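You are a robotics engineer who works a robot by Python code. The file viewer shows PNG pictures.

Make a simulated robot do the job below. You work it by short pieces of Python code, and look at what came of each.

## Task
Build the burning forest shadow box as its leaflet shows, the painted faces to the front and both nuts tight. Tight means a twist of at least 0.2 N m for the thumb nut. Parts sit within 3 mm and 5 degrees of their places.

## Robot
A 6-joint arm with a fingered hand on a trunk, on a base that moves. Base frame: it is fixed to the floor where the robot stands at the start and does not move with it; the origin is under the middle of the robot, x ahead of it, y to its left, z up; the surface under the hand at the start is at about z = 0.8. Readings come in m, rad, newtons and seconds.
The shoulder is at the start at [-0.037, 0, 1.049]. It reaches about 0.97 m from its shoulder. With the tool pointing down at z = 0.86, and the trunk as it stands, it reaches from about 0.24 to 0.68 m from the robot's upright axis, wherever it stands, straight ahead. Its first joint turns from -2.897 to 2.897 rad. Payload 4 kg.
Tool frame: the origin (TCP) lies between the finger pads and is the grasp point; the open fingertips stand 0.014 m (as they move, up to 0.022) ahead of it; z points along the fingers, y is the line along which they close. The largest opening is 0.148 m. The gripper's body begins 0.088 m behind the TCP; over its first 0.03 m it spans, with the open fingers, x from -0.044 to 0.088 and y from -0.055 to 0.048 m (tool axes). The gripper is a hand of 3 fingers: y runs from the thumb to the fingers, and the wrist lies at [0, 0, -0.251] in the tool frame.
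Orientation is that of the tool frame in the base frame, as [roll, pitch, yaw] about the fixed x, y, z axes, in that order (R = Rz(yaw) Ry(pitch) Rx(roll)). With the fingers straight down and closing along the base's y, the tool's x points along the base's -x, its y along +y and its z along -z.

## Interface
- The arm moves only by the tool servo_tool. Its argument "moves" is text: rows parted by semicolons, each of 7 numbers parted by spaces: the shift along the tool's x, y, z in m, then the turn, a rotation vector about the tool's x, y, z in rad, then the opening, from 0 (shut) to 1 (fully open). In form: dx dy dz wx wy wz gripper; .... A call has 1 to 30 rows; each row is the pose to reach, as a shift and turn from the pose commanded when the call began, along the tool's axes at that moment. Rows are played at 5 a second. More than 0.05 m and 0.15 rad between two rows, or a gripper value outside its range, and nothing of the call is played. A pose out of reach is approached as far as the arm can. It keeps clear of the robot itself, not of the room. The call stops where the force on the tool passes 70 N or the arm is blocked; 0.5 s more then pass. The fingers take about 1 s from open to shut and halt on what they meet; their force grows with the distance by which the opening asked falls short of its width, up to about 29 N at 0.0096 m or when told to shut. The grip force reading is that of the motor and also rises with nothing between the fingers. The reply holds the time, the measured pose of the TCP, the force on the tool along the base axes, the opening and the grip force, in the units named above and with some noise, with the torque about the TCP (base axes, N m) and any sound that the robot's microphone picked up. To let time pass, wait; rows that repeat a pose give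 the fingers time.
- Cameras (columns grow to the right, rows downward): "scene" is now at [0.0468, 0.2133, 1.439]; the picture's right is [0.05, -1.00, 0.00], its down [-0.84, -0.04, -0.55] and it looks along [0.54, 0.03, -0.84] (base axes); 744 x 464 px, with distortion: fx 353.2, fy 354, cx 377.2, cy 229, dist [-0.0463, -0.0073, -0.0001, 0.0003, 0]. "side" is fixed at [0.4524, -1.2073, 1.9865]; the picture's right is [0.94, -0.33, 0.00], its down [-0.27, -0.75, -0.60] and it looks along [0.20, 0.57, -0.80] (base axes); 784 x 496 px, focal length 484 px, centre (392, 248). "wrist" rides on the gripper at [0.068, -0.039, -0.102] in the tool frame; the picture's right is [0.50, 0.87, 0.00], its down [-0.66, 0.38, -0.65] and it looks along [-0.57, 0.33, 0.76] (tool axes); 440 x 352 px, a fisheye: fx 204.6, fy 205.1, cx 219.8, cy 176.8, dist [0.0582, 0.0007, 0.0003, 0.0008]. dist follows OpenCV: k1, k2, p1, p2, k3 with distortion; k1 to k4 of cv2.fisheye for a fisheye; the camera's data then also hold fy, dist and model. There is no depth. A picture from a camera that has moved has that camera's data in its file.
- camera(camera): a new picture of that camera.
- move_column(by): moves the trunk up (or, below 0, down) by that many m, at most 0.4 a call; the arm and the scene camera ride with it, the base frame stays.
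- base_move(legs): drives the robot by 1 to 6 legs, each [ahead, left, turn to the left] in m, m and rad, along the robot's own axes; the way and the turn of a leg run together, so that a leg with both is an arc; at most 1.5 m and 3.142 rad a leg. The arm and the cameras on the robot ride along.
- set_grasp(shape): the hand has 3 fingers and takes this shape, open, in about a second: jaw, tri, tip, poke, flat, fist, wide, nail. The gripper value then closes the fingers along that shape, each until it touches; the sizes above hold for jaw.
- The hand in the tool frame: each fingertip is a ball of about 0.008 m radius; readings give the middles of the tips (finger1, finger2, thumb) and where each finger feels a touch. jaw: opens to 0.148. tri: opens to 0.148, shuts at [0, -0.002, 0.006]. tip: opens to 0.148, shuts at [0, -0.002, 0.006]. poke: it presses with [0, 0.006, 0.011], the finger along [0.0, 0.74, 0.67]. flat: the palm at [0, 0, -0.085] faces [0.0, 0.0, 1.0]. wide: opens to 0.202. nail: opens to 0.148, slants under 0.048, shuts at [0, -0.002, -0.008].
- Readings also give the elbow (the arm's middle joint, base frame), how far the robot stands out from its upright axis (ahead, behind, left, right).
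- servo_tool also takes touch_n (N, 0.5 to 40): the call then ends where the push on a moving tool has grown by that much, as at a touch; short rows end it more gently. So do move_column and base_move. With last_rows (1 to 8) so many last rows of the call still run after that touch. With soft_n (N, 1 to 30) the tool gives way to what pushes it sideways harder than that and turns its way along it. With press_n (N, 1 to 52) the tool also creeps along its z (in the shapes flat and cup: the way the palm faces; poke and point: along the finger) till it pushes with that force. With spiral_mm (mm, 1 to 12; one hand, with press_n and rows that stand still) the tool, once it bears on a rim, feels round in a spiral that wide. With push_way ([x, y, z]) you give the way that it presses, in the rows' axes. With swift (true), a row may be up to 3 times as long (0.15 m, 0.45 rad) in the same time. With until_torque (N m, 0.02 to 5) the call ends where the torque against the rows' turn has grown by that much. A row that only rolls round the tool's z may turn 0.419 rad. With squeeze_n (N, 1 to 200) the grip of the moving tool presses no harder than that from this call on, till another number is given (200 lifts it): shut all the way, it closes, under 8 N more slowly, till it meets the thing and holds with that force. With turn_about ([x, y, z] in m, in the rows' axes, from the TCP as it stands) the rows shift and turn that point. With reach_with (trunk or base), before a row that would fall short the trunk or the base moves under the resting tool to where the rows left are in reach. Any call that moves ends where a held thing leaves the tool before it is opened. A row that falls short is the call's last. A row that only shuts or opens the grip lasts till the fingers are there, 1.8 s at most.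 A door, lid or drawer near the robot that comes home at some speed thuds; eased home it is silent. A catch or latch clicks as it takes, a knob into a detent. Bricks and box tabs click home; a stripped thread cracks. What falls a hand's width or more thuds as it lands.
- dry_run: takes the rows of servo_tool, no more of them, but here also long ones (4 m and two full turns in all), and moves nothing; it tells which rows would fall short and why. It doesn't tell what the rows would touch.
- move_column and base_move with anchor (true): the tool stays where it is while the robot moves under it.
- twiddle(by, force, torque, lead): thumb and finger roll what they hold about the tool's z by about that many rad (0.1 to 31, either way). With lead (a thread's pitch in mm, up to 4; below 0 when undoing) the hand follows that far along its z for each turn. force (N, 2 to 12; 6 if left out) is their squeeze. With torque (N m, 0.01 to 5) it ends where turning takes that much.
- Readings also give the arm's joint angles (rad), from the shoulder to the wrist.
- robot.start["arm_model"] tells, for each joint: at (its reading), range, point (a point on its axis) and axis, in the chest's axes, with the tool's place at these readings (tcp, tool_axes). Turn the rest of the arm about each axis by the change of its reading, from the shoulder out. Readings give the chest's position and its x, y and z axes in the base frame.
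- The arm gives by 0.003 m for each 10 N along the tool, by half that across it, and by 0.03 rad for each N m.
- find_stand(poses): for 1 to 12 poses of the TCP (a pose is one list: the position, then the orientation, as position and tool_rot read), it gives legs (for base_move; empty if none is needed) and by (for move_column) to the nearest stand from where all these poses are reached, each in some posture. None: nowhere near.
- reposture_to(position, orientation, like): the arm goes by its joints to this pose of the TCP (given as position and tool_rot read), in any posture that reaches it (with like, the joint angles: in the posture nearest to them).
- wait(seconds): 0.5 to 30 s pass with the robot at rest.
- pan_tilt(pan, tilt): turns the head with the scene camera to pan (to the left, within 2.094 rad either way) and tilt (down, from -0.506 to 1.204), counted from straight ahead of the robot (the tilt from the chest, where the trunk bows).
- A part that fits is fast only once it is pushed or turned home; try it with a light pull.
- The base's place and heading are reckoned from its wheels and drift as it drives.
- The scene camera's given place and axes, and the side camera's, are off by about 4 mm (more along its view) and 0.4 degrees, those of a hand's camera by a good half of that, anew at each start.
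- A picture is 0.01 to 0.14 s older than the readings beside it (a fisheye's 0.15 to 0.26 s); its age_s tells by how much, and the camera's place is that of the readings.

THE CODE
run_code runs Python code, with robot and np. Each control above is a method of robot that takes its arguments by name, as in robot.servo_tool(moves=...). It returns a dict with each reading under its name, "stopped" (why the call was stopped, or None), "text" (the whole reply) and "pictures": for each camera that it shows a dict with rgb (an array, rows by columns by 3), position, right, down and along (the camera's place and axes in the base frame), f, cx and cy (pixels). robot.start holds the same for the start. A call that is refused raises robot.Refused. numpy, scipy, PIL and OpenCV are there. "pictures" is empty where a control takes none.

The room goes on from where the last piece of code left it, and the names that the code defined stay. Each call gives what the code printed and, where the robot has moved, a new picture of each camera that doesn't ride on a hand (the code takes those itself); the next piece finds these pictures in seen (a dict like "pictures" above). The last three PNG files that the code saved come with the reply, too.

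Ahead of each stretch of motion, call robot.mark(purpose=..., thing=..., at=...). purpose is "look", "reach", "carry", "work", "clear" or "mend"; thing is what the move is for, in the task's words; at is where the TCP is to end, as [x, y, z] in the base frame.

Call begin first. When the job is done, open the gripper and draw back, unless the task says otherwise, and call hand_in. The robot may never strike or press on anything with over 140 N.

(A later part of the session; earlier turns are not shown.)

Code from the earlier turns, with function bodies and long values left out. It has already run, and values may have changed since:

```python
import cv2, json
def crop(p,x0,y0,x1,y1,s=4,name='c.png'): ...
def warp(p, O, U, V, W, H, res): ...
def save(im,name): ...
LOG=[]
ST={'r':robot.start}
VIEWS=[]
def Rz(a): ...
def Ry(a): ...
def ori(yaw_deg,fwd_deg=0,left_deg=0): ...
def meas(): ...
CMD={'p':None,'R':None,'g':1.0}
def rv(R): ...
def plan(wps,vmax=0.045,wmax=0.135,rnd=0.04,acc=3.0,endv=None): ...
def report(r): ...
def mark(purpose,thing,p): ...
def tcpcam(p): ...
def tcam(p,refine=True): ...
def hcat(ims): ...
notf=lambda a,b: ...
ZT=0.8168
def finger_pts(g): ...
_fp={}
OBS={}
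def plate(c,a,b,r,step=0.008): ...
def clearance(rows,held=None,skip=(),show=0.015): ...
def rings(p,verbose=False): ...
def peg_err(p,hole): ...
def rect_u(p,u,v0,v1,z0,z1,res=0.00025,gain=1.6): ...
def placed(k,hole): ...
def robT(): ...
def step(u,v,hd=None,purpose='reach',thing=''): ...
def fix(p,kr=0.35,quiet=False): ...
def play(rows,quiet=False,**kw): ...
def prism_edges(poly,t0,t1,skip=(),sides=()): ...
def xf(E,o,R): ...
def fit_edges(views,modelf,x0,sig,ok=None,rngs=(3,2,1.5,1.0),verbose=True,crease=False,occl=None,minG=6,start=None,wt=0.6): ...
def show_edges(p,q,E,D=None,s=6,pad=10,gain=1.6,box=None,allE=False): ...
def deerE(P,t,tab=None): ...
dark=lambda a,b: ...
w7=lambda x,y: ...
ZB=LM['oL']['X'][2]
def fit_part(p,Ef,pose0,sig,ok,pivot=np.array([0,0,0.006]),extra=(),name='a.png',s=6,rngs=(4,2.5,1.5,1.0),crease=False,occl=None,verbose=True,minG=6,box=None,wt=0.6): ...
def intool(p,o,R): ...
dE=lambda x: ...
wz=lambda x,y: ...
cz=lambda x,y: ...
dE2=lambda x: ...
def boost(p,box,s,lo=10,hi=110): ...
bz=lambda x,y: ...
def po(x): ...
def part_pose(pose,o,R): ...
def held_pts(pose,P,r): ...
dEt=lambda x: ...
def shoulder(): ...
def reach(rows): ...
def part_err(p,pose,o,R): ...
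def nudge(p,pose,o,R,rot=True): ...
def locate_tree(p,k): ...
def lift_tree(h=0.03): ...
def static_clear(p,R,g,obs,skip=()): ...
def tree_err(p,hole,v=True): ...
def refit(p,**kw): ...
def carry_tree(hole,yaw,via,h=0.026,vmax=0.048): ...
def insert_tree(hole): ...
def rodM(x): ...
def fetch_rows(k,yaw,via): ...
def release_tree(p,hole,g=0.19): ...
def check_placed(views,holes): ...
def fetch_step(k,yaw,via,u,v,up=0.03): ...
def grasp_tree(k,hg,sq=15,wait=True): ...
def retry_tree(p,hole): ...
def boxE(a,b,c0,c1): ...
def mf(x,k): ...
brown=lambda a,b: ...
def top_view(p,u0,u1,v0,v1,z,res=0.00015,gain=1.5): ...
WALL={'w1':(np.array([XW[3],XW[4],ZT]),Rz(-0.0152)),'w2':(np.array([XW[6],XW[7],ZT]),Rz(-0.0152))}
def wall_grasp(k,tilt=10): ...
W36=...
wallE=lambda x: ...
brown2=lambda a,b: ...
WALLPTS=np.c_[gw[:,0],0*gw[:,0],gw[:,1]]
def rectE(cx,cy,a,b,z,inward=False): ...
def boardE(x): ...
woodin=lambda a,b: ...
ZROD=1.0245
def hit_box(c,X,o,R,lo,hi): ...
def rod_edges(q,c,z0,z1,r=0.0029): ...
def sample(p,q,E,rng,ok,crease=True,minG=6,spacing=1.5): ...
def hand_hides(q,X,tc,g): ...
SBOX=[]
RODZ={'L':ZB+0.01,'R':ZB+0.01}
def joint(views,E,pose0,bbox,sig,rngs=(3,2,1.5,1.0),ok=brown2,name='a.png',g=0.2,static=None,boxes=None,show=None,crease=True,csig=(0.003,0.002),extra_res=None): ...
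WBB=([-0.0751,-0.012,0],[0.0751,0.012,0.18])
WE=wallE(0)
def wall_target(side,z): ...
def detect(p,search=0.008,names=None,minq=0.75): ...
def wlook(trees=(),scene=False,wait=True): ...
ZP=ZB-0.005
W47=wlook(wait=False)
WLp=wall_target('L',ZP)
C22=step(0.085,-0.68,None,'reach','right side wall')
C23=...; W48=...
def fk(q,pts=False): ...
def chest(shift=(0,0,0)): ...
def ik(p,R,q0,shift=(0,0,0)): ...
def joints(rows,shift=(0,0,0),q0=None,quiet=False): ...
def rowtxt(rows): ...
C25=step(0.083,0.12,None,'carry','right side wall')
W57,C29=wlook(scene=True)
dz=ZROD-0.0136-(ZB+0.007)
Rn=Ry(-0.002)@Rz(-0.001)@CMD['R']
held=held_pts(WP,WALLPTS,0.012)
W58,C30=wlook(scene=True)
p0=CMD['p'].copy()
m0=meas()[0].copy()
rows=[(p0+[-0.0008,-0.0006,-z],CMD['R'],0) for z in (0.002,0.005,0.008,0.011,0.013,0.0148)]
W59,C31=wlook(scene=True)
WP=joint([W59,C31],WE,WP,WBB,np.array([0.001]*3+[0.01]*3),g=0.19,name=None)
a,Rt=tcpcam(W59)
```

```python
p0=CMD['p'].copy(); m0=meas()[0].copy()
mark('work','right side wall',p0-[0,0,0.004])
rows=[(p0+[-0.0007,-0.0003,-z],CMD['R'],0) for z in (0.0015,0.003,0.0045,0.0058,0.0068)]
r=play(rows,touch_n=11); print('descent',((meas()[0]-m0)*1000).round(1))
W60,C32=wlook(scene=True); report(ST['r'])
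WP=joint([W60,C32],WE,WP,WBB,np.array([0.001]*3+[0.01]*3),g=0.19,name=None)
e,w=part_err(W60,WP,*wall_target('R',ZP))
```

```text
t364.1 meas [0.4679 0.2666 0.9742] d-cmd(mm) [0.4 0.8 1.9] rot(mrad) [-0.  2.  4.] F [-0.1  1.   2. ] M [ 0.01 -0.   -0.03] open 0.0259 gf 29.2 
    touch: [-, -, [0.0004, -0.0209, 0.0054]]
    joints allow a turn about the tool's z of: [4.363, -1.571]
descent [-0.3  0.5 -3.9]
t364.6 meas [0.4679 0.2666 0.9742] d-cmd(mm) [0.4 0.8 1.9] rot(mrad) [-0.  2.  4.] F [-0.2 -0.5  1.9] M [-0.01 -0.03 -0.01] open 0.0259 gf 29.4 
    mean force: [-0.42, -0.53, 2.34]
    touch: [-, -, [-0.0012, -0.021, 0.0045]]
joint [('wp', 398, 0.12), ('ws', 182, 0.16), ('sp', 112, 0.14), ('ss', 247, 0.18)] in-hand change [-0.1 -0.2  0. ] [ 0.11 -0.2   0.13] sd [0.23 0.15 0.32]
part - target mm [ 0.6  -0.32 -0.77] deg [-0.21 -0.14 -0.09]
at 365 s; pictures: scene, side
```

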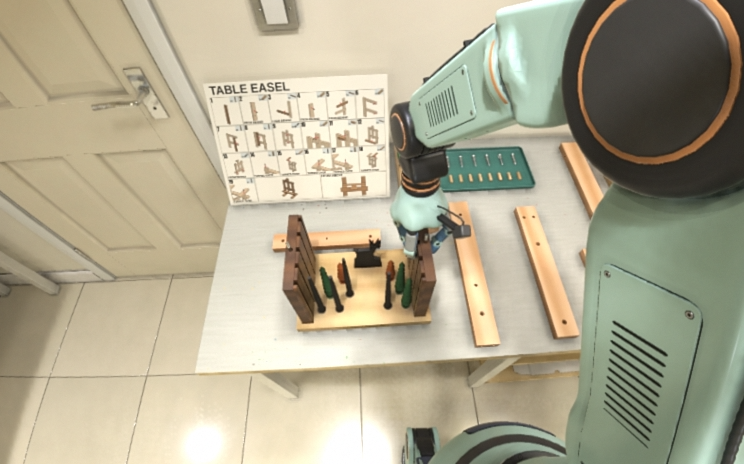

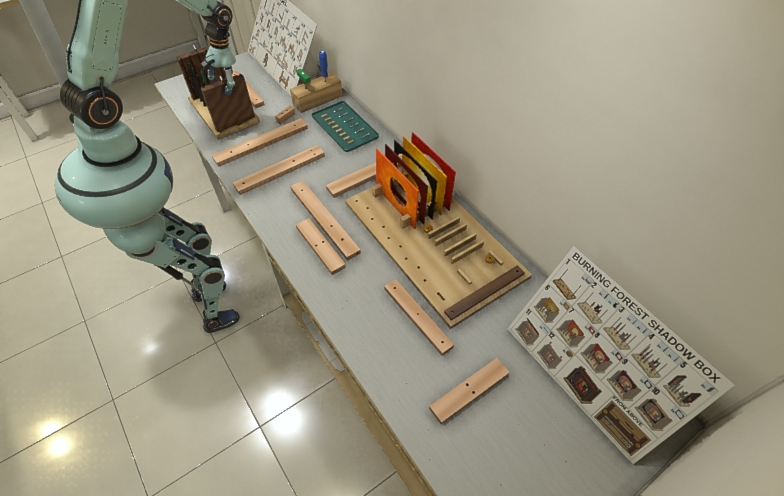

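```python
tips=np.array(ST['r']['fingertips']); print('tips in wall frame',((tips-WP[0])@WP[1]*1000).round(1))
for L in LOG:
    if L.get('grip_force',0)>10 and 230<L['clock']<280: print(L['clock'],L['opening'],L['grip_force'],L['fingertips'])
WRm=(a+Rt@WP[0],Rt@WP[1])
CMD['p']=a-[0,0,0.0018]
p0=a.copy(); R0=CMD['R'].copy()
seq=[(p0+[0,-0.002,0],R0,0.38)]
c0=dict(CMD); CMD['p'],CMD['R'],CMD['g']=seq[-1]
up=plan([(p0+[0,-0.002,0.08],R0,0.38),(np.array([0.50,0.275,1.115]),ori(45,2),0.28),(np.array([0.54,0.275,1.13]),ori(88,10),0.16)],vmax=0.04,acc=2.5,rnd=0.03)
CMD.update(c0); rows=seq+up
WRp=wall_target('R',ZP)
OBS['wR']=plate(WRp[0]+[0,0,0.09],WRp[1][:,0]*0.063,[0,0,0.078],0.012)
SBOX.append((WRp[0],WRp[1],np.array(WBB[0]),np.array(WBB[1]))); RODZ['R']=ZP+0.182
ST['gmin']=0.3; clearance(rows); ST['gmin']=0; reach(rows); ok,Qs=joints(rows)
if ok:
    mark('clear','right side wall',rows[-1][0]); r=play(rows)
    W61,C33=wlook(scene=True)
    save(cv2.resize(W61['rgb'],None,fx=3,fy=3,interpolation=cv2.INTER_CUBIC),'b.png')
```

```text
tips in wall frame [[  1.5 -15.5 150.2]
 [ -8.2 -16.1 149.9]
 [ -2.4  17.9 147.4]]
238.9 0.0044 15.3 [[0.0078, 0.0036, 0.0044], [-0.0085, 0.0052, 0.0055], [0.0, -0.0074, 0.0051]]
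240.2 0.0045 14.8 [[0.0077, 0.0037, 0.0049], [-0.0085, 0.0052, 0.0055], [0.0, -0.0074, 0.0051]]
240.7 0.0045 15.2 [[0.0077, 0.0037, 0.0049], [-0.0085, 0.0052, 0.0055], [0.0, -0.0074, 0.0051]]
246.6 0.0038 15.2 [[0.0066, 0.0051, 0.0047], [-0.0085, 0.0052, 0.0055], [-0.0006, -0.0051, 0.004]]
247.1 0.0037 15.0 [[0.007, 0.0038, 0.0046], [-0.0085, 0.0052, 0.0055], [-0.0006, -0.0051, 0.004]]
247.7 0.0038 14.3 [[0.007, 0.0038, 0.0046], [-0.0092, 0.0058, 0.0041], [-0.0006, -0.0051, 0.004]]
248.2 0.0038 14.8 [[0.007, 0.0038, 0.0046], [-0.0092, 0.0058, 0.0041], [-0.0006, -0.0051, 0.004]]
249.7 0.0039 14.9 [[0.007, 0.0038, 0.0046], [-0.0092, 0.0058, 0.0041], [0.0003, -0.0061, 0.0037]]
250.2 0.0037 15.0 [[0.0069, 0.0051, 0.0052], [-0.0092, 0.0058, 0.0041], [0.0003, -0.0061, 0.0037]]
252.5 0.0042 15.1 [[0.0069, 0.0051, 0.0052], [-0.0089, 0.005, 0.0052], [-0.0006, -0.0057, 0.0048]]
253.0 0.0047 15.0 [[0.0069, 0.0051, 0.0052], [-0.0089, 0.005, 0.0052], [0.0004, -0.0057, 0.0034]]
269.0 0.024 28.6 [[0.0105, 0.0079, 0.0016], [0.0015, 0.0059, 0.0026], [0.0004, -0.0259, 0.0061]]
269.5 0.024 29.0 [[0.0105, 0.0079, 0.0016], [0.0015, 0.0059, 0.0026], [0.0004, -0.0259, 0.0061]]
271.3 0.0183 29.1 [[0.0109, 0.001, 0.0015], [0.0006, -0.0007, 0.0014], [-0.0003, -0.0113, 0.0017]]
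277.0 0.0305 28.9 [[0.0136, 0.0104, 0.0041], [-0.0156, 0.0094, 0.0041], [0.0007, -0.0268, 0.0063]]
277.5 0.0279 29.4 [[0.0042, 0.0091, 0.0012], [-0.0052, 0.0091, 0.0008], [0.0012, -0.0248, 0.005]]
279.4 0.0277 29.1 [[0.0052, 0.0072, 0.0018], [-0.0065, 0.0073, 0.0012], [0.0001, -0.0273, 0.0063]]
279.9 0.0277 28.9 [[0.0052, 0.0072, 0.0018], [-0.0065, 0.0073, 0.0012], [0.0001, -0.0273, 0.0063]]
clear: {'rodR': ('14', 'th', '4/16'), 'gF': ('14', 'f1', '1/16'), 'wR': ('0', 'f1', '2/16')}
reach 0.469..0.499 rows 16
joints end [-0.42  0.13  0.    1.83 -0.12  0.92 -2.73] margins [2.43 1.6  0.62 2.74 0.92 0.27] err 0.0000 max step 0.13
t368.3 meas [0.5396 0.2752 1.1282] d-cmd(mm) [-0.4  0.2 -1.8] rot(mrad) [ 5. -2.  2.] F [ 0.5 -0.8 -0.1] M [-0.02 -0.03  0.04] open 0.0221 gf 0.1 
    joints allow a turn about the tool's z of: [5.76, -0.175]
at 369 s; pictures: scene, side, b.png
```

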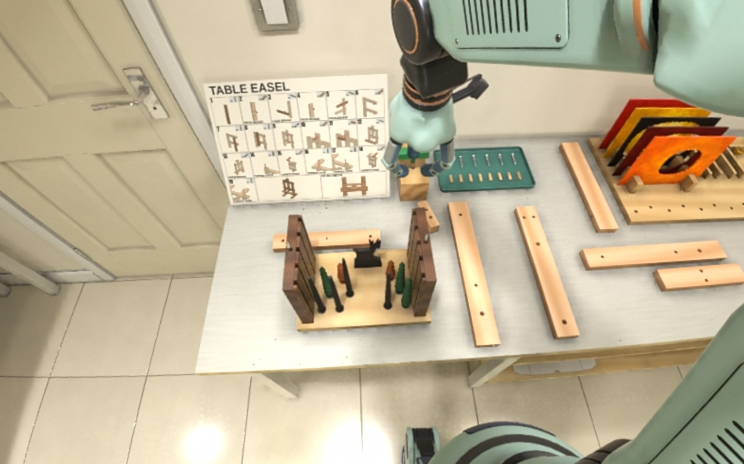

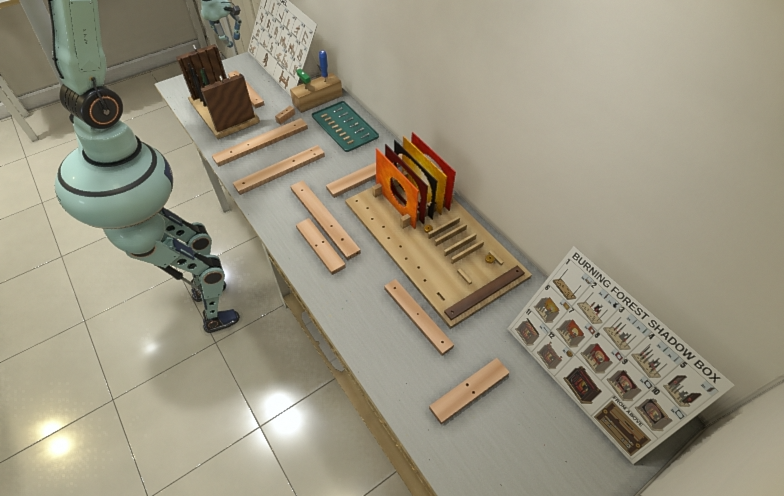

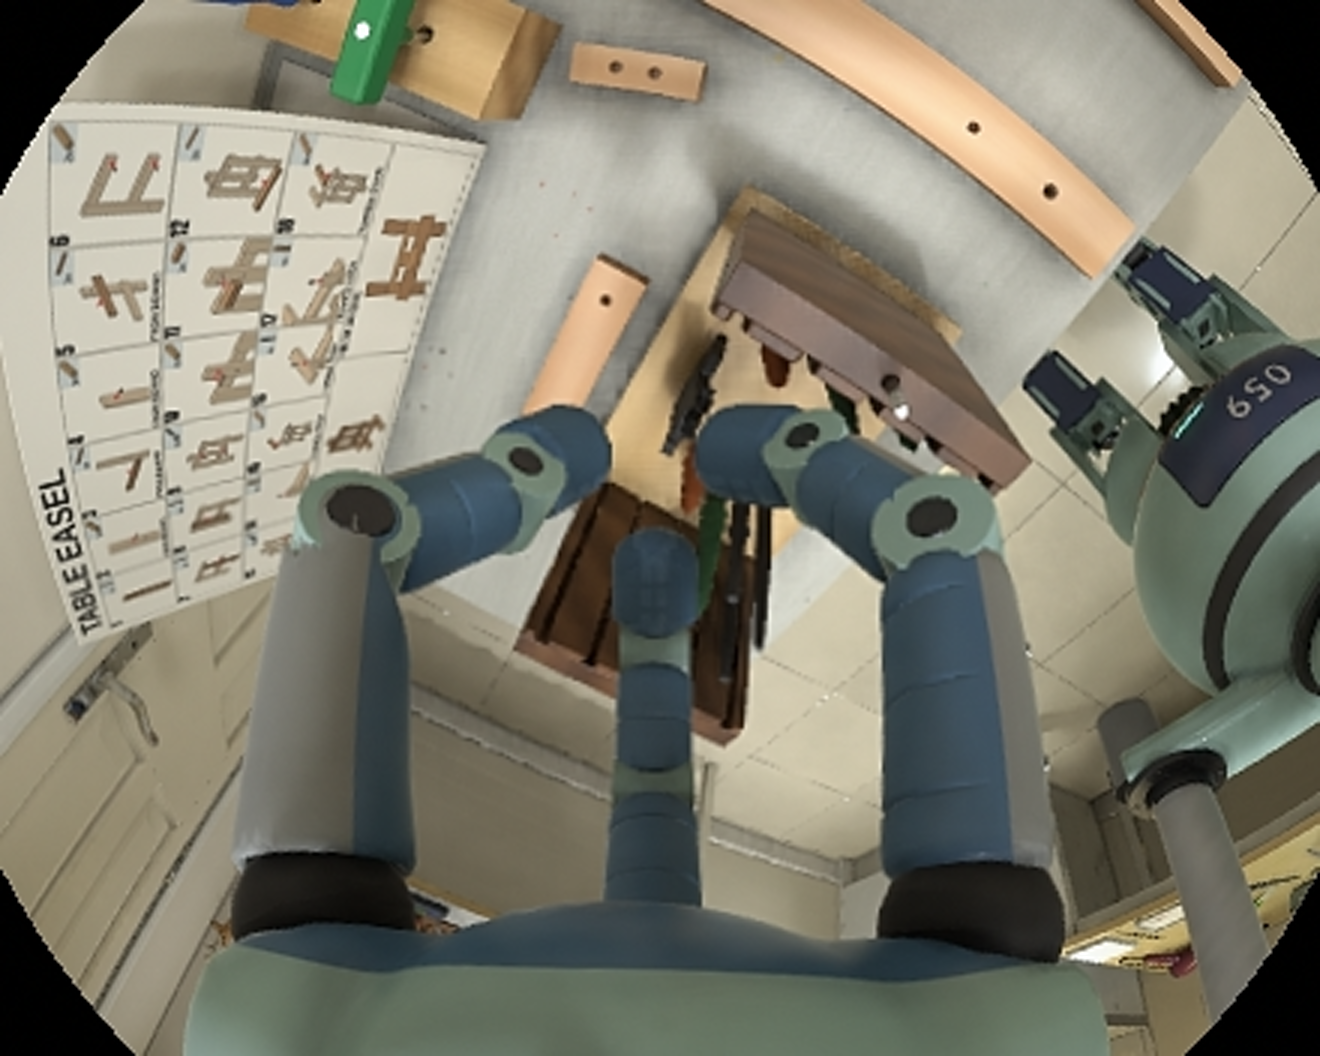

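```python
print(ST['r']['fingertips'],ST['r']['opening'])
def wall_top(p,pose,z=0.18,res=0.00012):
    o,R=pose; im=warp(tcam(p),o+R@[-0.082,0.016,z],R[:,0],-R[:,1],int(0.164/res),int(0.034/res),res); im=(255*(im/255.)**(1/1.8)).astype(np.uint8)
    for x in (-0.064,-0.032,0,0.032,0.064,-0.075,0.075):
        c=int((x+0.082)/res); cv2.line(im,(c,im.shape[0]-25),(c,im.shape[0]),(255,0,0))
    for y in (0.012,0,-0.006,-0.012):
        r_=int((0.016-y)/res); cv2.line(im,(0,r_),(40,r_),(255,0,0)); cv2.line(im,(im.shape[1]-40,r_),(im.shape[1],r_),(255,0,0))
    return im
a,Rt=tcpcam(W60)
save(np.vstack([wall_top(W48,WALL['w2']),wall_top(W60,(a+Rt@WP[0],Rt@WP[1])),wall_top(W61,WRp),wall_top(W47,WLp)]),'a.png')
def wall_face(p,pose,y=-0.012,res=0.0002):
    o,R=pose; im=warp(tcam(p),o+R@[-0.085,y,0.19],R[:,0],-R[:,2],int(0.17/res),int(0.2/res),res); return (255*(im/255.)**(1/2.2)).astype(np.uint8)
save(hcat([wall_face(W47,WLp),wall_face(W61,WLp)]),'b.png')
```

```text
[[0.0169, 0.0101, 0.006], [-0.0172, 0.0103, 0.006], [-0.0004, -0.0199, 0.0057]] 0.0231
at 369 s; pictures: a.png, b.png
```

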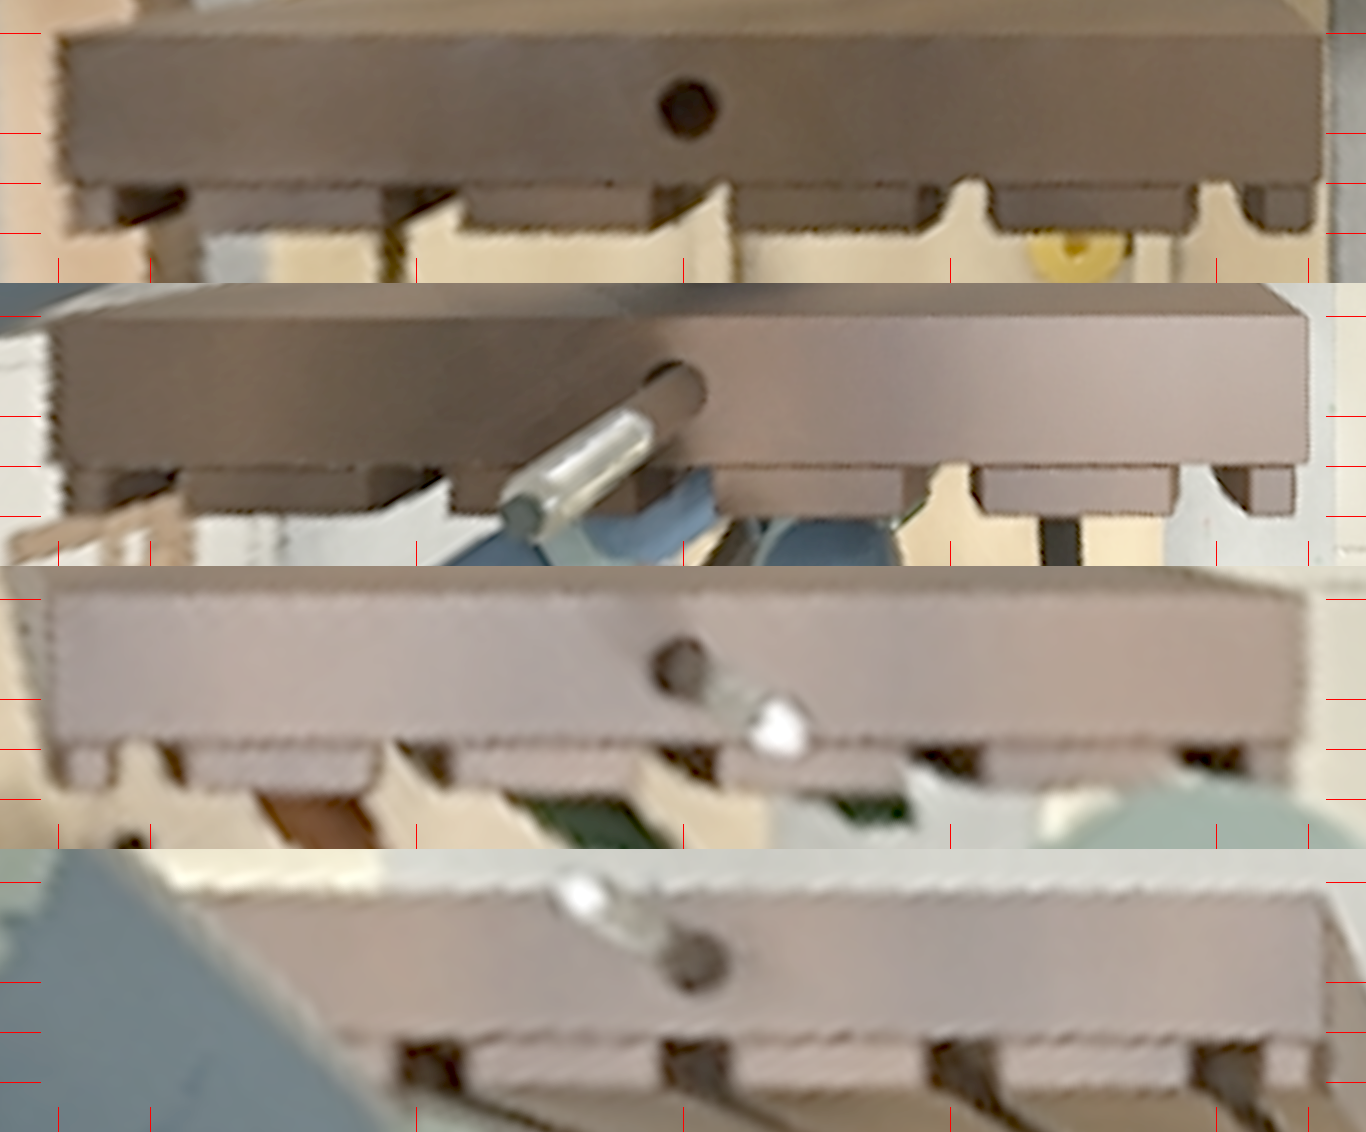

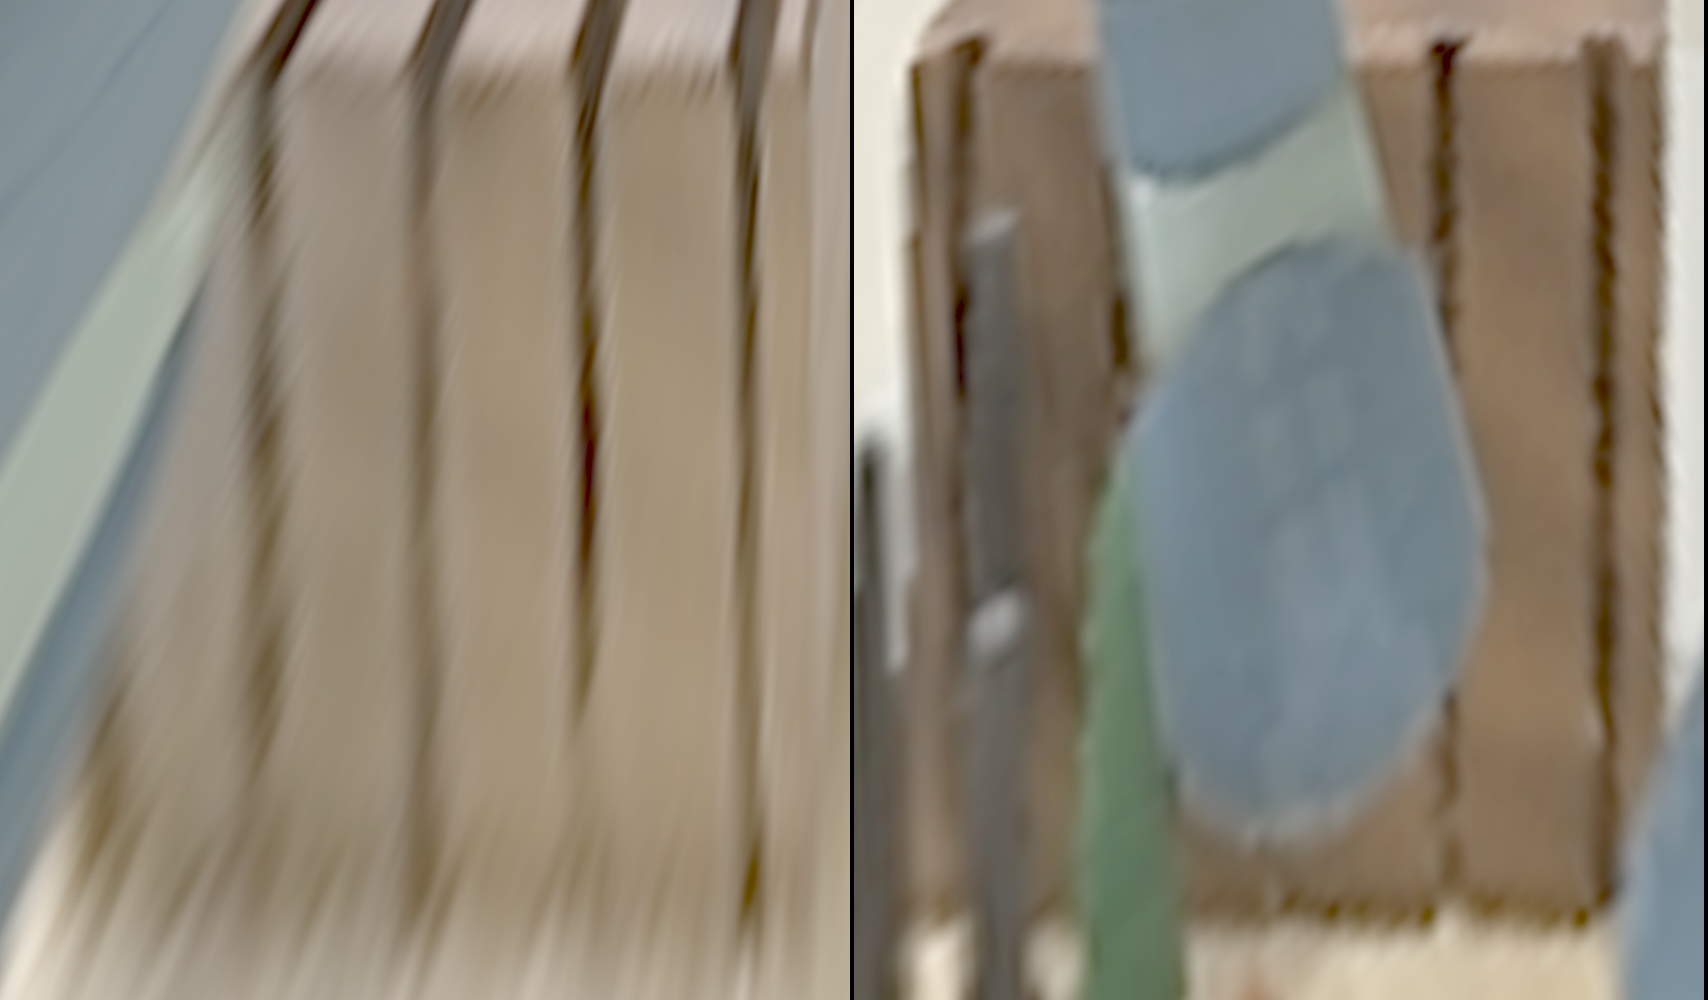

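```python
for k in ('orange','dred','black','yellow','red'): X=OBS[k][0]; print(k,X.min(0),X.max(0))
print([(v['tag'],v.get('stand')) for v in (VIEWS.values() if isinstance(VIEWS,dict) else VIEWS)][-70:])
```

```text
orange [ 0.7201 -0.54    0.817 ] [ 0.7249 -0.32    0.987 ]
dred [ 0.7536 -0.54    0.817 ] [ 0.7584 -0.32    0.987 ]
black [ 0.7866 -0.54    0.817 ] [ 0.7914 -0.32    0.987 ]
yellow [ 0.8216 -0.54    0.817 ] [ 0.8264 -0.32    0.987 ]
red [ 0.8556 -0.54    0.817 ] [ 0.8604 -0.32    0.987 ]
[('W66', 3), ('S67', 4), ('W68', 4), ('W69', 4), ('W70', 4), ('W71', 4), ('W72', 4), ('W73', 4), ('S74', 5), ('W75', 5), ('W76', 5), ('W77', 5), ('W78', 5), ('W79', 5), ('W80', 5), ('W81', 5), ('W82', 5), ('W83', 5), ('W84', 5), ('W85', 5), ('W86', 5), ('W87', 5), ('S88', 6), ('W89', 6), ('W90', 6), ('W91', 6), ('S92', 6), ('W93', 6), ('W94', 6), ('W95', 6), ('S96', 6), ('W97', 6), ('S98', 7), ('W99', 7), ('W100', 7), ('S101', 7), ('W102', 7), ('S103', 7), ('W104', 7), ('S105', 7), ('W106', 7), ('S107', 7), ('S108', 7), ('W109', 7), ('S110', 8), ('W111', 8), ('S112', 8), ('W113', 8), ('W114', 8), ('W115', 8), ('S116', 8), ('W117', 8), ('S118', 9), ('W119', 9), ('W120', 9), ('S121', 9), ('W122', 9), ('S123', 9), ('W124', 9), ('S125', 9), ('W126', 9), ('S127', 9), ('W128', 9), ('S129', 9), ('W130', 9), ('S131', 9), ('W132', 9), ('S133', 9), ('W134', 9), ('S135', 9)]
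at 369 s; pictures: none, as the robot has not moved
```

```python
PN=['orange','dred','black','yellow','red']; PU=dict(zip(PN,[0.7225,0.756,0.789,0.824,0.858]))
def ppose(z): return np.array([z[0],z[1],ZT+z[4]]),Rz(z[2])@Ry(z[3])
def rackE(x,key=None):
    return np.concatenate([xf(boxE(x[2],x[0],0,x[1]),*ppose(x[3+5*i:8+5*i])) for i in range(5)])
x0=np.r_[0.110,0.170,0.002,np.concatenate([[PU[k],-0.430-0.017*(PU[k]-0.79),-0.017,0,0] for k in PN])]
sg=np.r_[0.002,0.002,0.0004,np.tile([0.002,0.002,0.008,0.015,0.0005],5)]
XC={'x':x0}
def occl(p,q,X):
    x=XC['x']; h=np.zeros(len(X),bool)
    for i in range(5): h|=hit_box(q['position'],X,*ppose(x[3+5*i:8+5*i]),[-0.002,-0.1095,0],[0.002,0.1095,0.1695])&(abs((X-ppose(x[3+5*i:8+5*i])[0])@ppose(x[3+5*i:8+5*i])[1][:,0])>0.008)
    return h|(X[:,2]<ZT+0.002)
vs=[(p,tcam(p),0) for p in (W36,W48,C22,C23,C25,C33)]
for it in range(2):
    x,D=fit_edges(vs,rackE,x0,sg,ok=notf,rngs=(3,2,1.5,1.0) if it==0 else (1.5,1),crease=True,occl=occl,start=XC['x']); XC['x']=x
print(x[:3]); print(x[3:].reshape(5,5))
save(hcat([show_edges(*vs[0][:2],rackE(x),D[0],s=3),show_edges(*vs[1][:2],rackE(x),D[1],s=5)]),'a.png')
save(hcat([show_edges(*vs[2][:2],rackE(x),D[2],s=7),show_edges(*vs[5][:2],rackE(x),D[5],s=6)]),'b.png')
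crop(W36,0,0,440,352,3,'c.png')
```

```text
fit n [820, 490, 700, 703, 902, 874] med px 0.16 sd [0.1 0.2 0.  0.2 0.1 0.7 1.4 0.2 0.3 0.1 0.8 1.5 0.2 0.2 0.1 0.6 1.  0.2 0.1 0.2 0.6 0.9 0.2 0.2 0.3 1.4 1.1 0.3]
fit n [826, 506, 700, 705, 901, 873] med px 0.16 sd [0.1 0.2 0.  0.2 0.1 0.7 1.3 0.2 0.2 0.1 0.8 1.5 0.2 0.2 0.1 0.6 1.  0.2 0.1 0.2 0.6 0.9 0.2 0.2 0.3 1.4 1.1 0.3]
[0.1104 0.1706 0.    ]
[[ 0.7208 -0.4279 -0.0145  0.0175  0.0002]
 [ 0.7549 -0.4282 -0.0156 -0.0042  0.0012]
 [ 0.789  -0.4299 -0.0108  0.0112 -0.0018]
 [ 0.8231 -0.4291 -0.0147  0.0143  0.0002]
 [ 0.8582 -0.4297 -0.0134 -0.0157  0.0003]]
at 369 s; pictures: a.png, b.png, c.png
```

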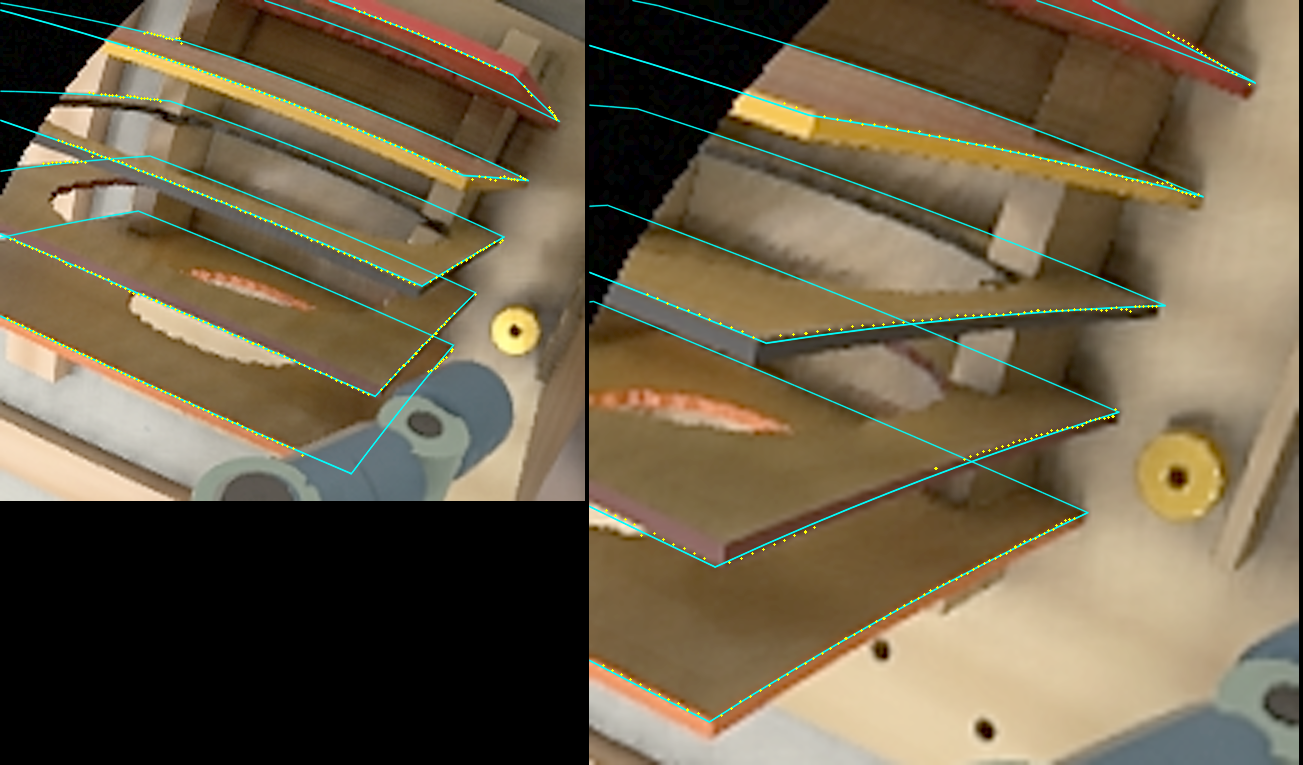

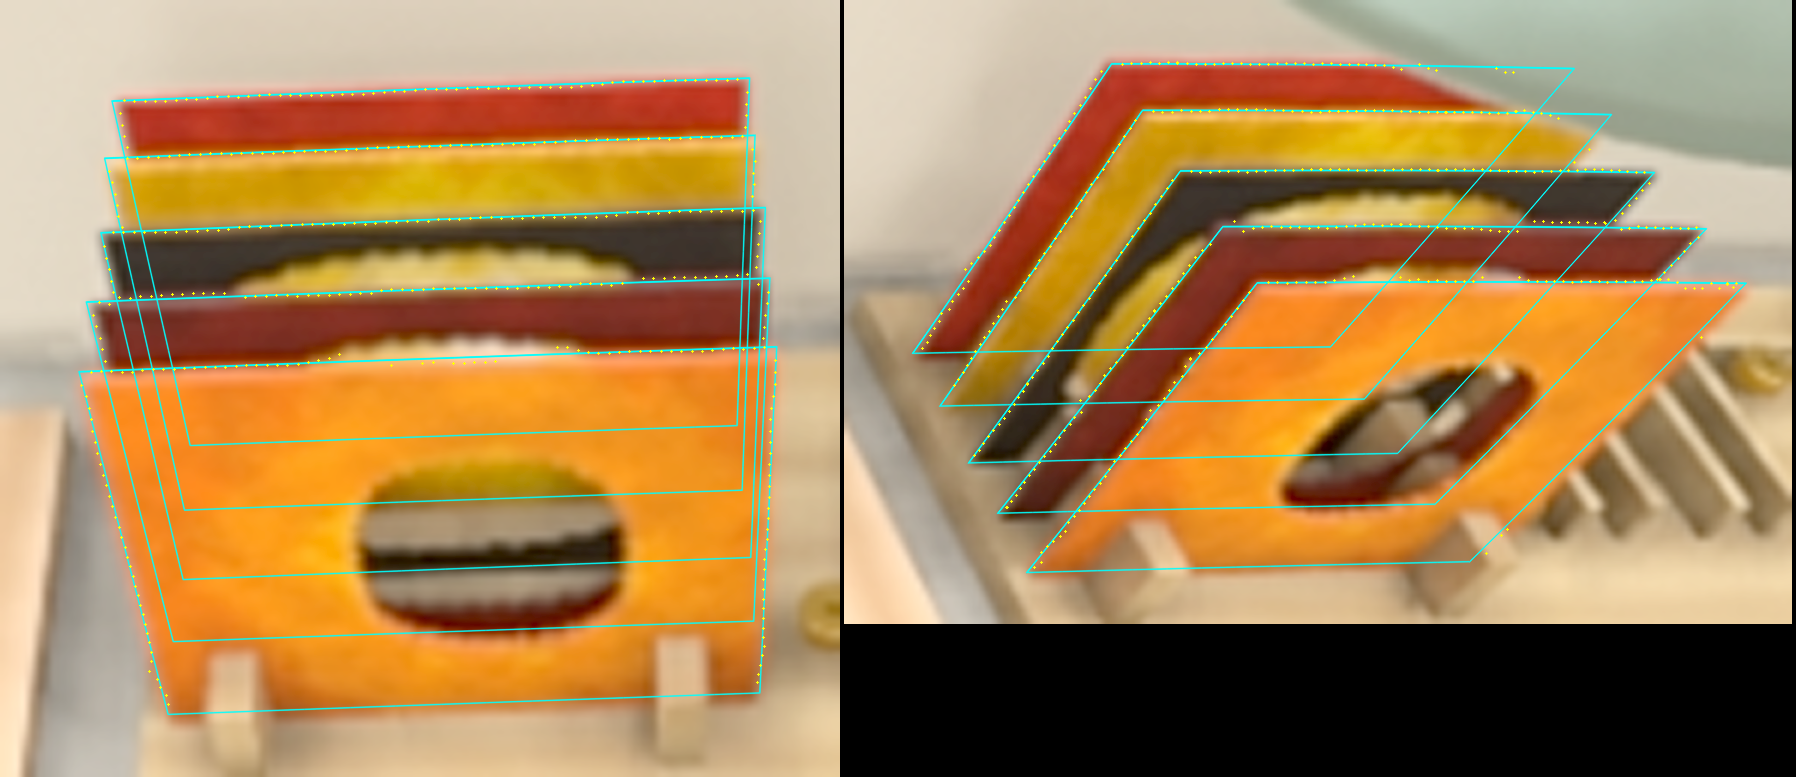

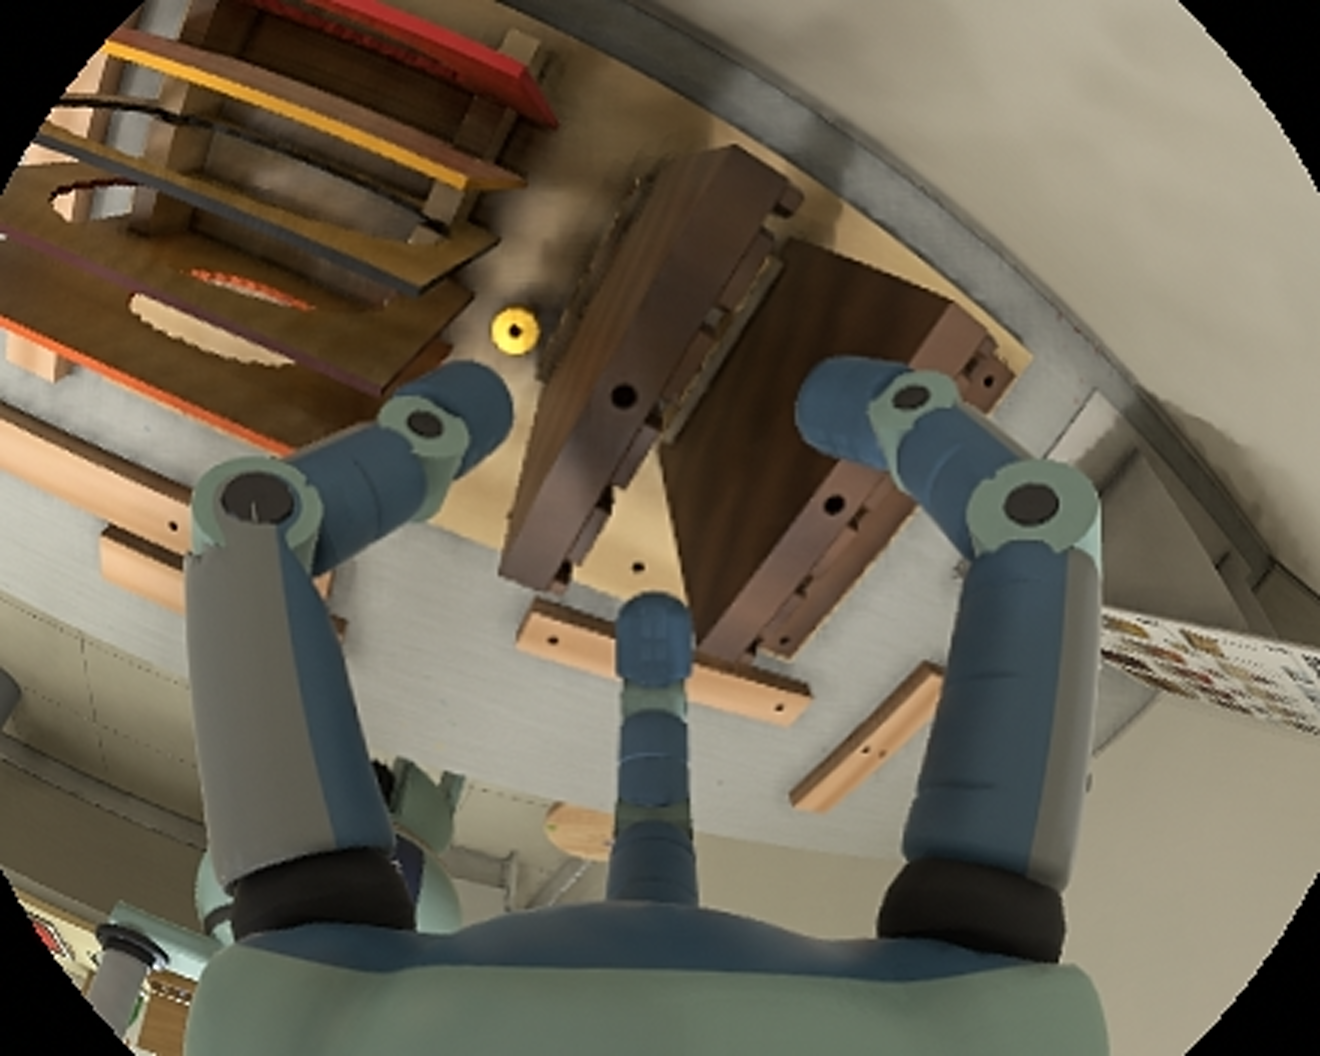

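```python
x0=np.r_[0.110,0.170,0.002,np.concatenate([[u0,-0.4285-0.015*(u0-0.75),-0.015,(ut-u0)/0.17,0] for u0,ut in ((0.7195,0.7218),(0.7535,0.7562),(0.7875,0.7889),(0.8215,0.8235),(0.8555,0.8545))])]
sg=np.r_[0.002,0.002,0.00002,np.tile([0.001,0.002,0.005,0.01,0.0002],5)]; XC['x']=x0
x,D=fit_edges(vs,rackE,x0,sg,ok=notf,rngs=(1.5,1.2,1,1),crease=True,occl=occl); XC['x']=x
print(x[:3]); print(x[3:].reshape(5,5)); print([(ppose(z)[0]+ppose(z)[1]@[0,0,0.17]).round(4) for z in x[3:].reshape(5,5)])
save(hcat([show_edges(*vs[0][:2],rackE(x),D[0],s=4),show_edges(*vs[1][:2],rackE(x),D[1],s=6)]),'a.png')
PANEL={k:ppose(z) for k,z in zip(PN,x[3:].reshape(5,5))}
```

```text
fit n [825, 545, 592, 561, 749, 731] med px 0.24 sd [0.1 0.1 0.  0.2 0.1 0.8 1.3 0.1 0.2 0.1 0.7 1.3 0.1 0.2 0.1 0.6 0.9 0.1 0.1 0.2 0.7 0.8 0.1 0.2 0.3 1.6 1.3 0.1]
[0.1101 0.171  0.0019]
[[ 0.719  -0.428  -0.0169  0.0172 -0.0001]
 [ 0.753  -0.4293 -0.0128  0.017   0.0001]
 [ 0.7872 -0.4301 -0.0125  0.0144  0.0001]
 [ 0.821  -0.4291 -0.0155  0.0158 -0.    ]
 [ 0.8554 -0.4288 -0.0176 -0.0087 -0.    ]]
[array([ 0.7219, -0.4281,  0.9866]), array([ 0.7558, -0.4294,  0.9869]), array([ 0.7897, -0.4302,  0.9869]), array([ 0.8237, -0.4292,  0.9867]), array([ 0.8539, -0.4288,  0.9868])]
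at 369 s; pictures: a.png
```

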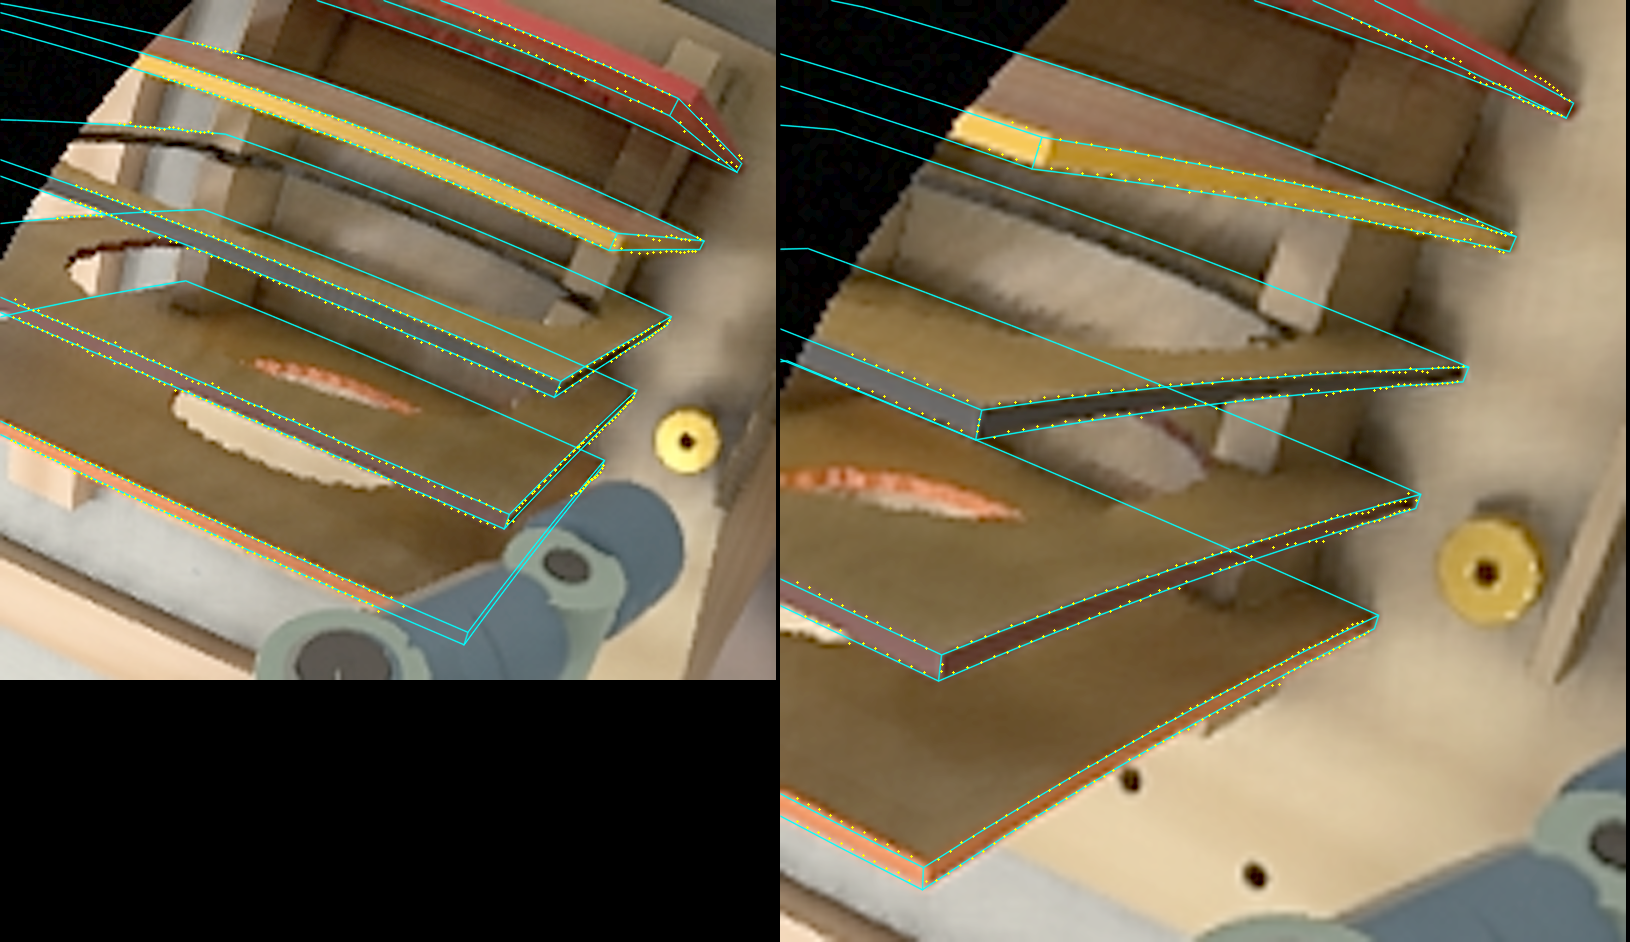

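```python
PANEL['red']=ppose([0.8553,-0.4295,-0.015,0.016,0]); PH=0.1705; PE=boxE(0.002,0.110,0,PH); PBB=([-0.002,-0.11,0],[0.002,0.11,PH])
def box_dist(X,pose,bb=PBB):
    Y=(X-pose[0])@pose[1]; lo,hi=np.array(bb[0]),np.array(bb[1]); d=np.maximum(lo-Y,Y-hi); return np.linalg.norm(np.maximum(d,0),axis=1)+np.minimum(d.max(1),0)
def hand_cloud(g):
    g=round(g,2)
    if g not in _fp: _fp[g]=finger_pts(g)
    X=[];r=[];nm=[]
    for n,az in(('f1',30),('f2',150),('th',270)):
        e=np.array([np.cos(np.radians(az)),np.sin(np.radians(az)),0]); P=[e*a+[0,0,z] for a,z in _fp[g]]
        for i in range(3): X+=list(np.linspace(P[i],P[i+1],15)); r+=[(0.011,0.009,0.008)[i]]*15; nm+=[n+str(i)]*15
    return np.array(X),np.array(r),nm
def hand_box(p,R,g,pose,bb=PBB):
    X,r,nm=hand_cloud(g); d=box_dist(X@R.T+p,pose,bb)-r; return round(d.min()*1000,1),nm[d.argmin()]
def panel_grasp(k,yaw,tilt,depth,du=-0.0015,dv=0):
    o,R=PANEL[k]; Rg=Rz(rv(R)[2])@ori(yaw,tilt); return o+R@[du,dv,PH-depth]-Rg@[0,-0.0037,0.006],Rg
for tilt in (13,15):
  for g,dep in ((0.14,0.007),(0.14,0.009),(0.11,0.009),(0.06,0.010),(0.06,0.012),(0.03,0.013)):
    p,R=panel_grasp('yellow',90,tilt,dep); print(tilt,g,dep,[hand_box(p,R,g,PANEL[k]) for k in ('black','yellow','red')])
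rp=robT()[0]
for sv in (-0.52,-0.54,-0.56,-0.58):
  for tilt in (13,15):
    sh=np.array([0.085,sv,0])-rp; p,R=panel_grasp('yellow',90,tilt,0.011); print(sv,tilt,end=' '); joints([(p,R,0),(p+[0,0,0.035],R,0)],sh)
```

```text
13 0.14 0.007 [(np.float64(-0.8), 'f11'), (np.float64(2.7), 'th2'), (np.float64(6.8), 'th2')]
13 0.14 0.009 [(np.float64(-2.5), 'f11'), (np.float64(2.7), 'th2'), (np.float64(5.8), 'th2')]
13 0.11 0.009 [(np.float64(-1.8), 'f11'), (np.float64(0.6), 'th2'), (np.float64(7.2), 'th2')]
13 0.06 0.01 [(np.float64(-1.1), 'f11'), (np.float64(-3.0), 'th2'), (np.float64(9.1), 'th2')]
13 0.06 0.012 [(np.float64(-2.1), 'f11'), (np.float64(-3.0), 'th2'), (np.float64(8.0), 'th2')]
13 0.03 0.013 [(np.float64(-1.5), 'f11'), (np.float64(-5.2), 'th2'), (np.float64(8.3), 'th1')]
15 0.14 0.007 [(np.float64(-1.9), 'f11'), (np.float64(2.6), 'th2'), (np.float64(7.6), 'th2')]
15 0.14 0.009 [(np.float64(-3.6), 'f11'), (np.float64(2.6), 'th2'), (np.float64(6.6), 'th2')]
15 0.11 0.009 [(np.float64(-2.8), 'f11'), (np.float64(0.5), 'th2'), (np.float64(8.1), 'th2')]
15 0.06 0.01 [(np.float64(-2.0), 'f11'), (np.float64(-3.1), 'th2'), (np.float64(10.0), 'th2')]
15 0.06 0.012 [(np.float64(-2.9), 'f11'), (np.float64(-3.1), 'th2'), (np.float64(9.0), 'th2')]
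15 0.03 0.013 [(np.float64(-2.4), 'f11'), (np.float64(-5.2), 'th2'), (np.float64(9.4), 'th1')]
-0.52 13 joints end [-0.24  1.    0.    0.65 -0.06  1.16 -2.98] margins [2.63 1.04 0.62 2.8  0.84 0.03] err 0.0000 max step 0.08
-0.52 15 joints end [-0.24  0.95  0.    0.75 -0.07  1.08 -2.97] margins [2.63 1.08 0.72 2.79 0.93 0.03] err 0.0000 max step 0.07
-0.54 13 joints end [-0.26  1.02  0.    0.62 -0.07  1.18 -2.95] margins [2.6  1.02 0.58 2.79 0.82 0.06] err 0.0000 max step 0.08
-0.54 15 joints end [-0.27  0.97  0.    0.72 -0.08  1.09 -2.94] margins [2.6  1.06 0.69 2.78 0.91 0.07] err 0.0000 max step 0.07
-0.56 13 joints end [-0.29  1.04  0.    0.57 -0.08  1.21 -2.92] margins [2.57 1.   0.53 2.78 0.8  0.08] err 0.0000 max step 0.08
-0.56 15 joints end [-0.3   0.99  0.    0.68 -0.09  1.11 -2.91] margins [2.57 1.04 0.65 2.77 0.89 0.1 ] err 0.0000 max step 0.08
-0.58 13 joints end [-0.32  1.08  0.    0.5  -0.09  1.25 -2.89] margins [2.54 0.97 0.46 2.77 0.76 0.11] err 0.0000 max step 0.09
-0.58 15 joints end [-0.32  1.02  0.    0.63 -0.1   1.14 -2.88] margins [2.54 1.02 0.6  2.76 0.87 0.13] err 0.0000 max step 0.08
at 369 s; pictures: none, as the robot has not moved
```

```python
for sv in (-0.545,-0.56):
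  for tilt in (9,10,11,12):
    sh=np.array([0.085,sv,0])-rp; p,R=panel_grasp('yellow',90,tilt,0.011); print(sv,tilt,end=' '); ok,Qs=joints([(p+[0,0,0.025],R,0),(p,R,0)],sh); print('   ',Qs[:,3])
for j4 in (0.035,0.1,0.2,0.3,0.4,0.5,0.6):
    P=fk(np.array([0,0.9,0,j4,0,1,0]),True)[2]; print(j4,np.linalg.norm(P[4]-P[1]).round(4),end='; ')
save(rect_u(C22,0.717,-0.30,-0.56,0.81,1.0,res=0.0003),'a.png')
```

```text
-0.545 9 joints end [-0.27  1.21  0.    0.31 -0.06  1.36 -2.96] margins [2.6  0.83 0.18 2.81 0.56 0.04] err 0.0014 max step 0.10
    [0.2107 0.3149]
-0.545 10 joints end [-0.27  1.14  0.    0.45 -0.06  1.27 -2.95] margins [2.59 0.91 0.33 2.8  0.66 0.05] err 0.0000 max step 0.09
    [0.3677 0.4549]
-0.545 11 joints end [-0.27  1.1   0.    0.54 -0.07  1.21 -2.94] margins [2.59 0.96 0.45 2.8  0.73 0.05] err 0.0000 max step 0.06
    [0.4818 0.54  ]
-0.545 12 joints end [-0.27  1.07  0.    0.61 -0.07  1.16 -2.94] margins [2.59 0.99 0.53 2.79 0.79 0.06] err 0.0000 max step 0.06
    [0.5605 0.6072]
-0.56 9 joints end [-0.29  1.26  0.    0.21 -0.06  1.41 -2.94] margins [2.57 0.8  0.18 2.8  0.57 0.06] err 0.0029 max step 0.03
    [0.2107 0.2106]
-0.56 10 joints end [-0.29  1.35  0.    0.03 -0.06  1.49 -2.94] margins [ 2.57  0.71 -0.    2.8   0.52  0.06] err 0.0002 max step 0.18
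    [0.2106 0.0343]
-0.56 11 joints end [-0.29  1.13  0.    0.49 -0.07  1.24 -2.92] margins [2.57 0.93 0.39 2.79 0.7  0.07] err 0.0000 max step 0.07
    [0.4226 0.493 ]
-0.56 12 joints end [-0.29  1.09  0.    0.57 -0.08  1.18 -2.92] margins [2.57 0.97 0.48 2.79 0.77 0.08] err 0.0000 max step 0.06
    [0.5166 0.5688]
0.035 0.7212; 0.1 0.7229; 0.2 0.724; 0.3 0.7233; 0.4 0.7207; 0.5 0.7164; 0.6 0.7103;
at 369 s; pictures: a.png
```

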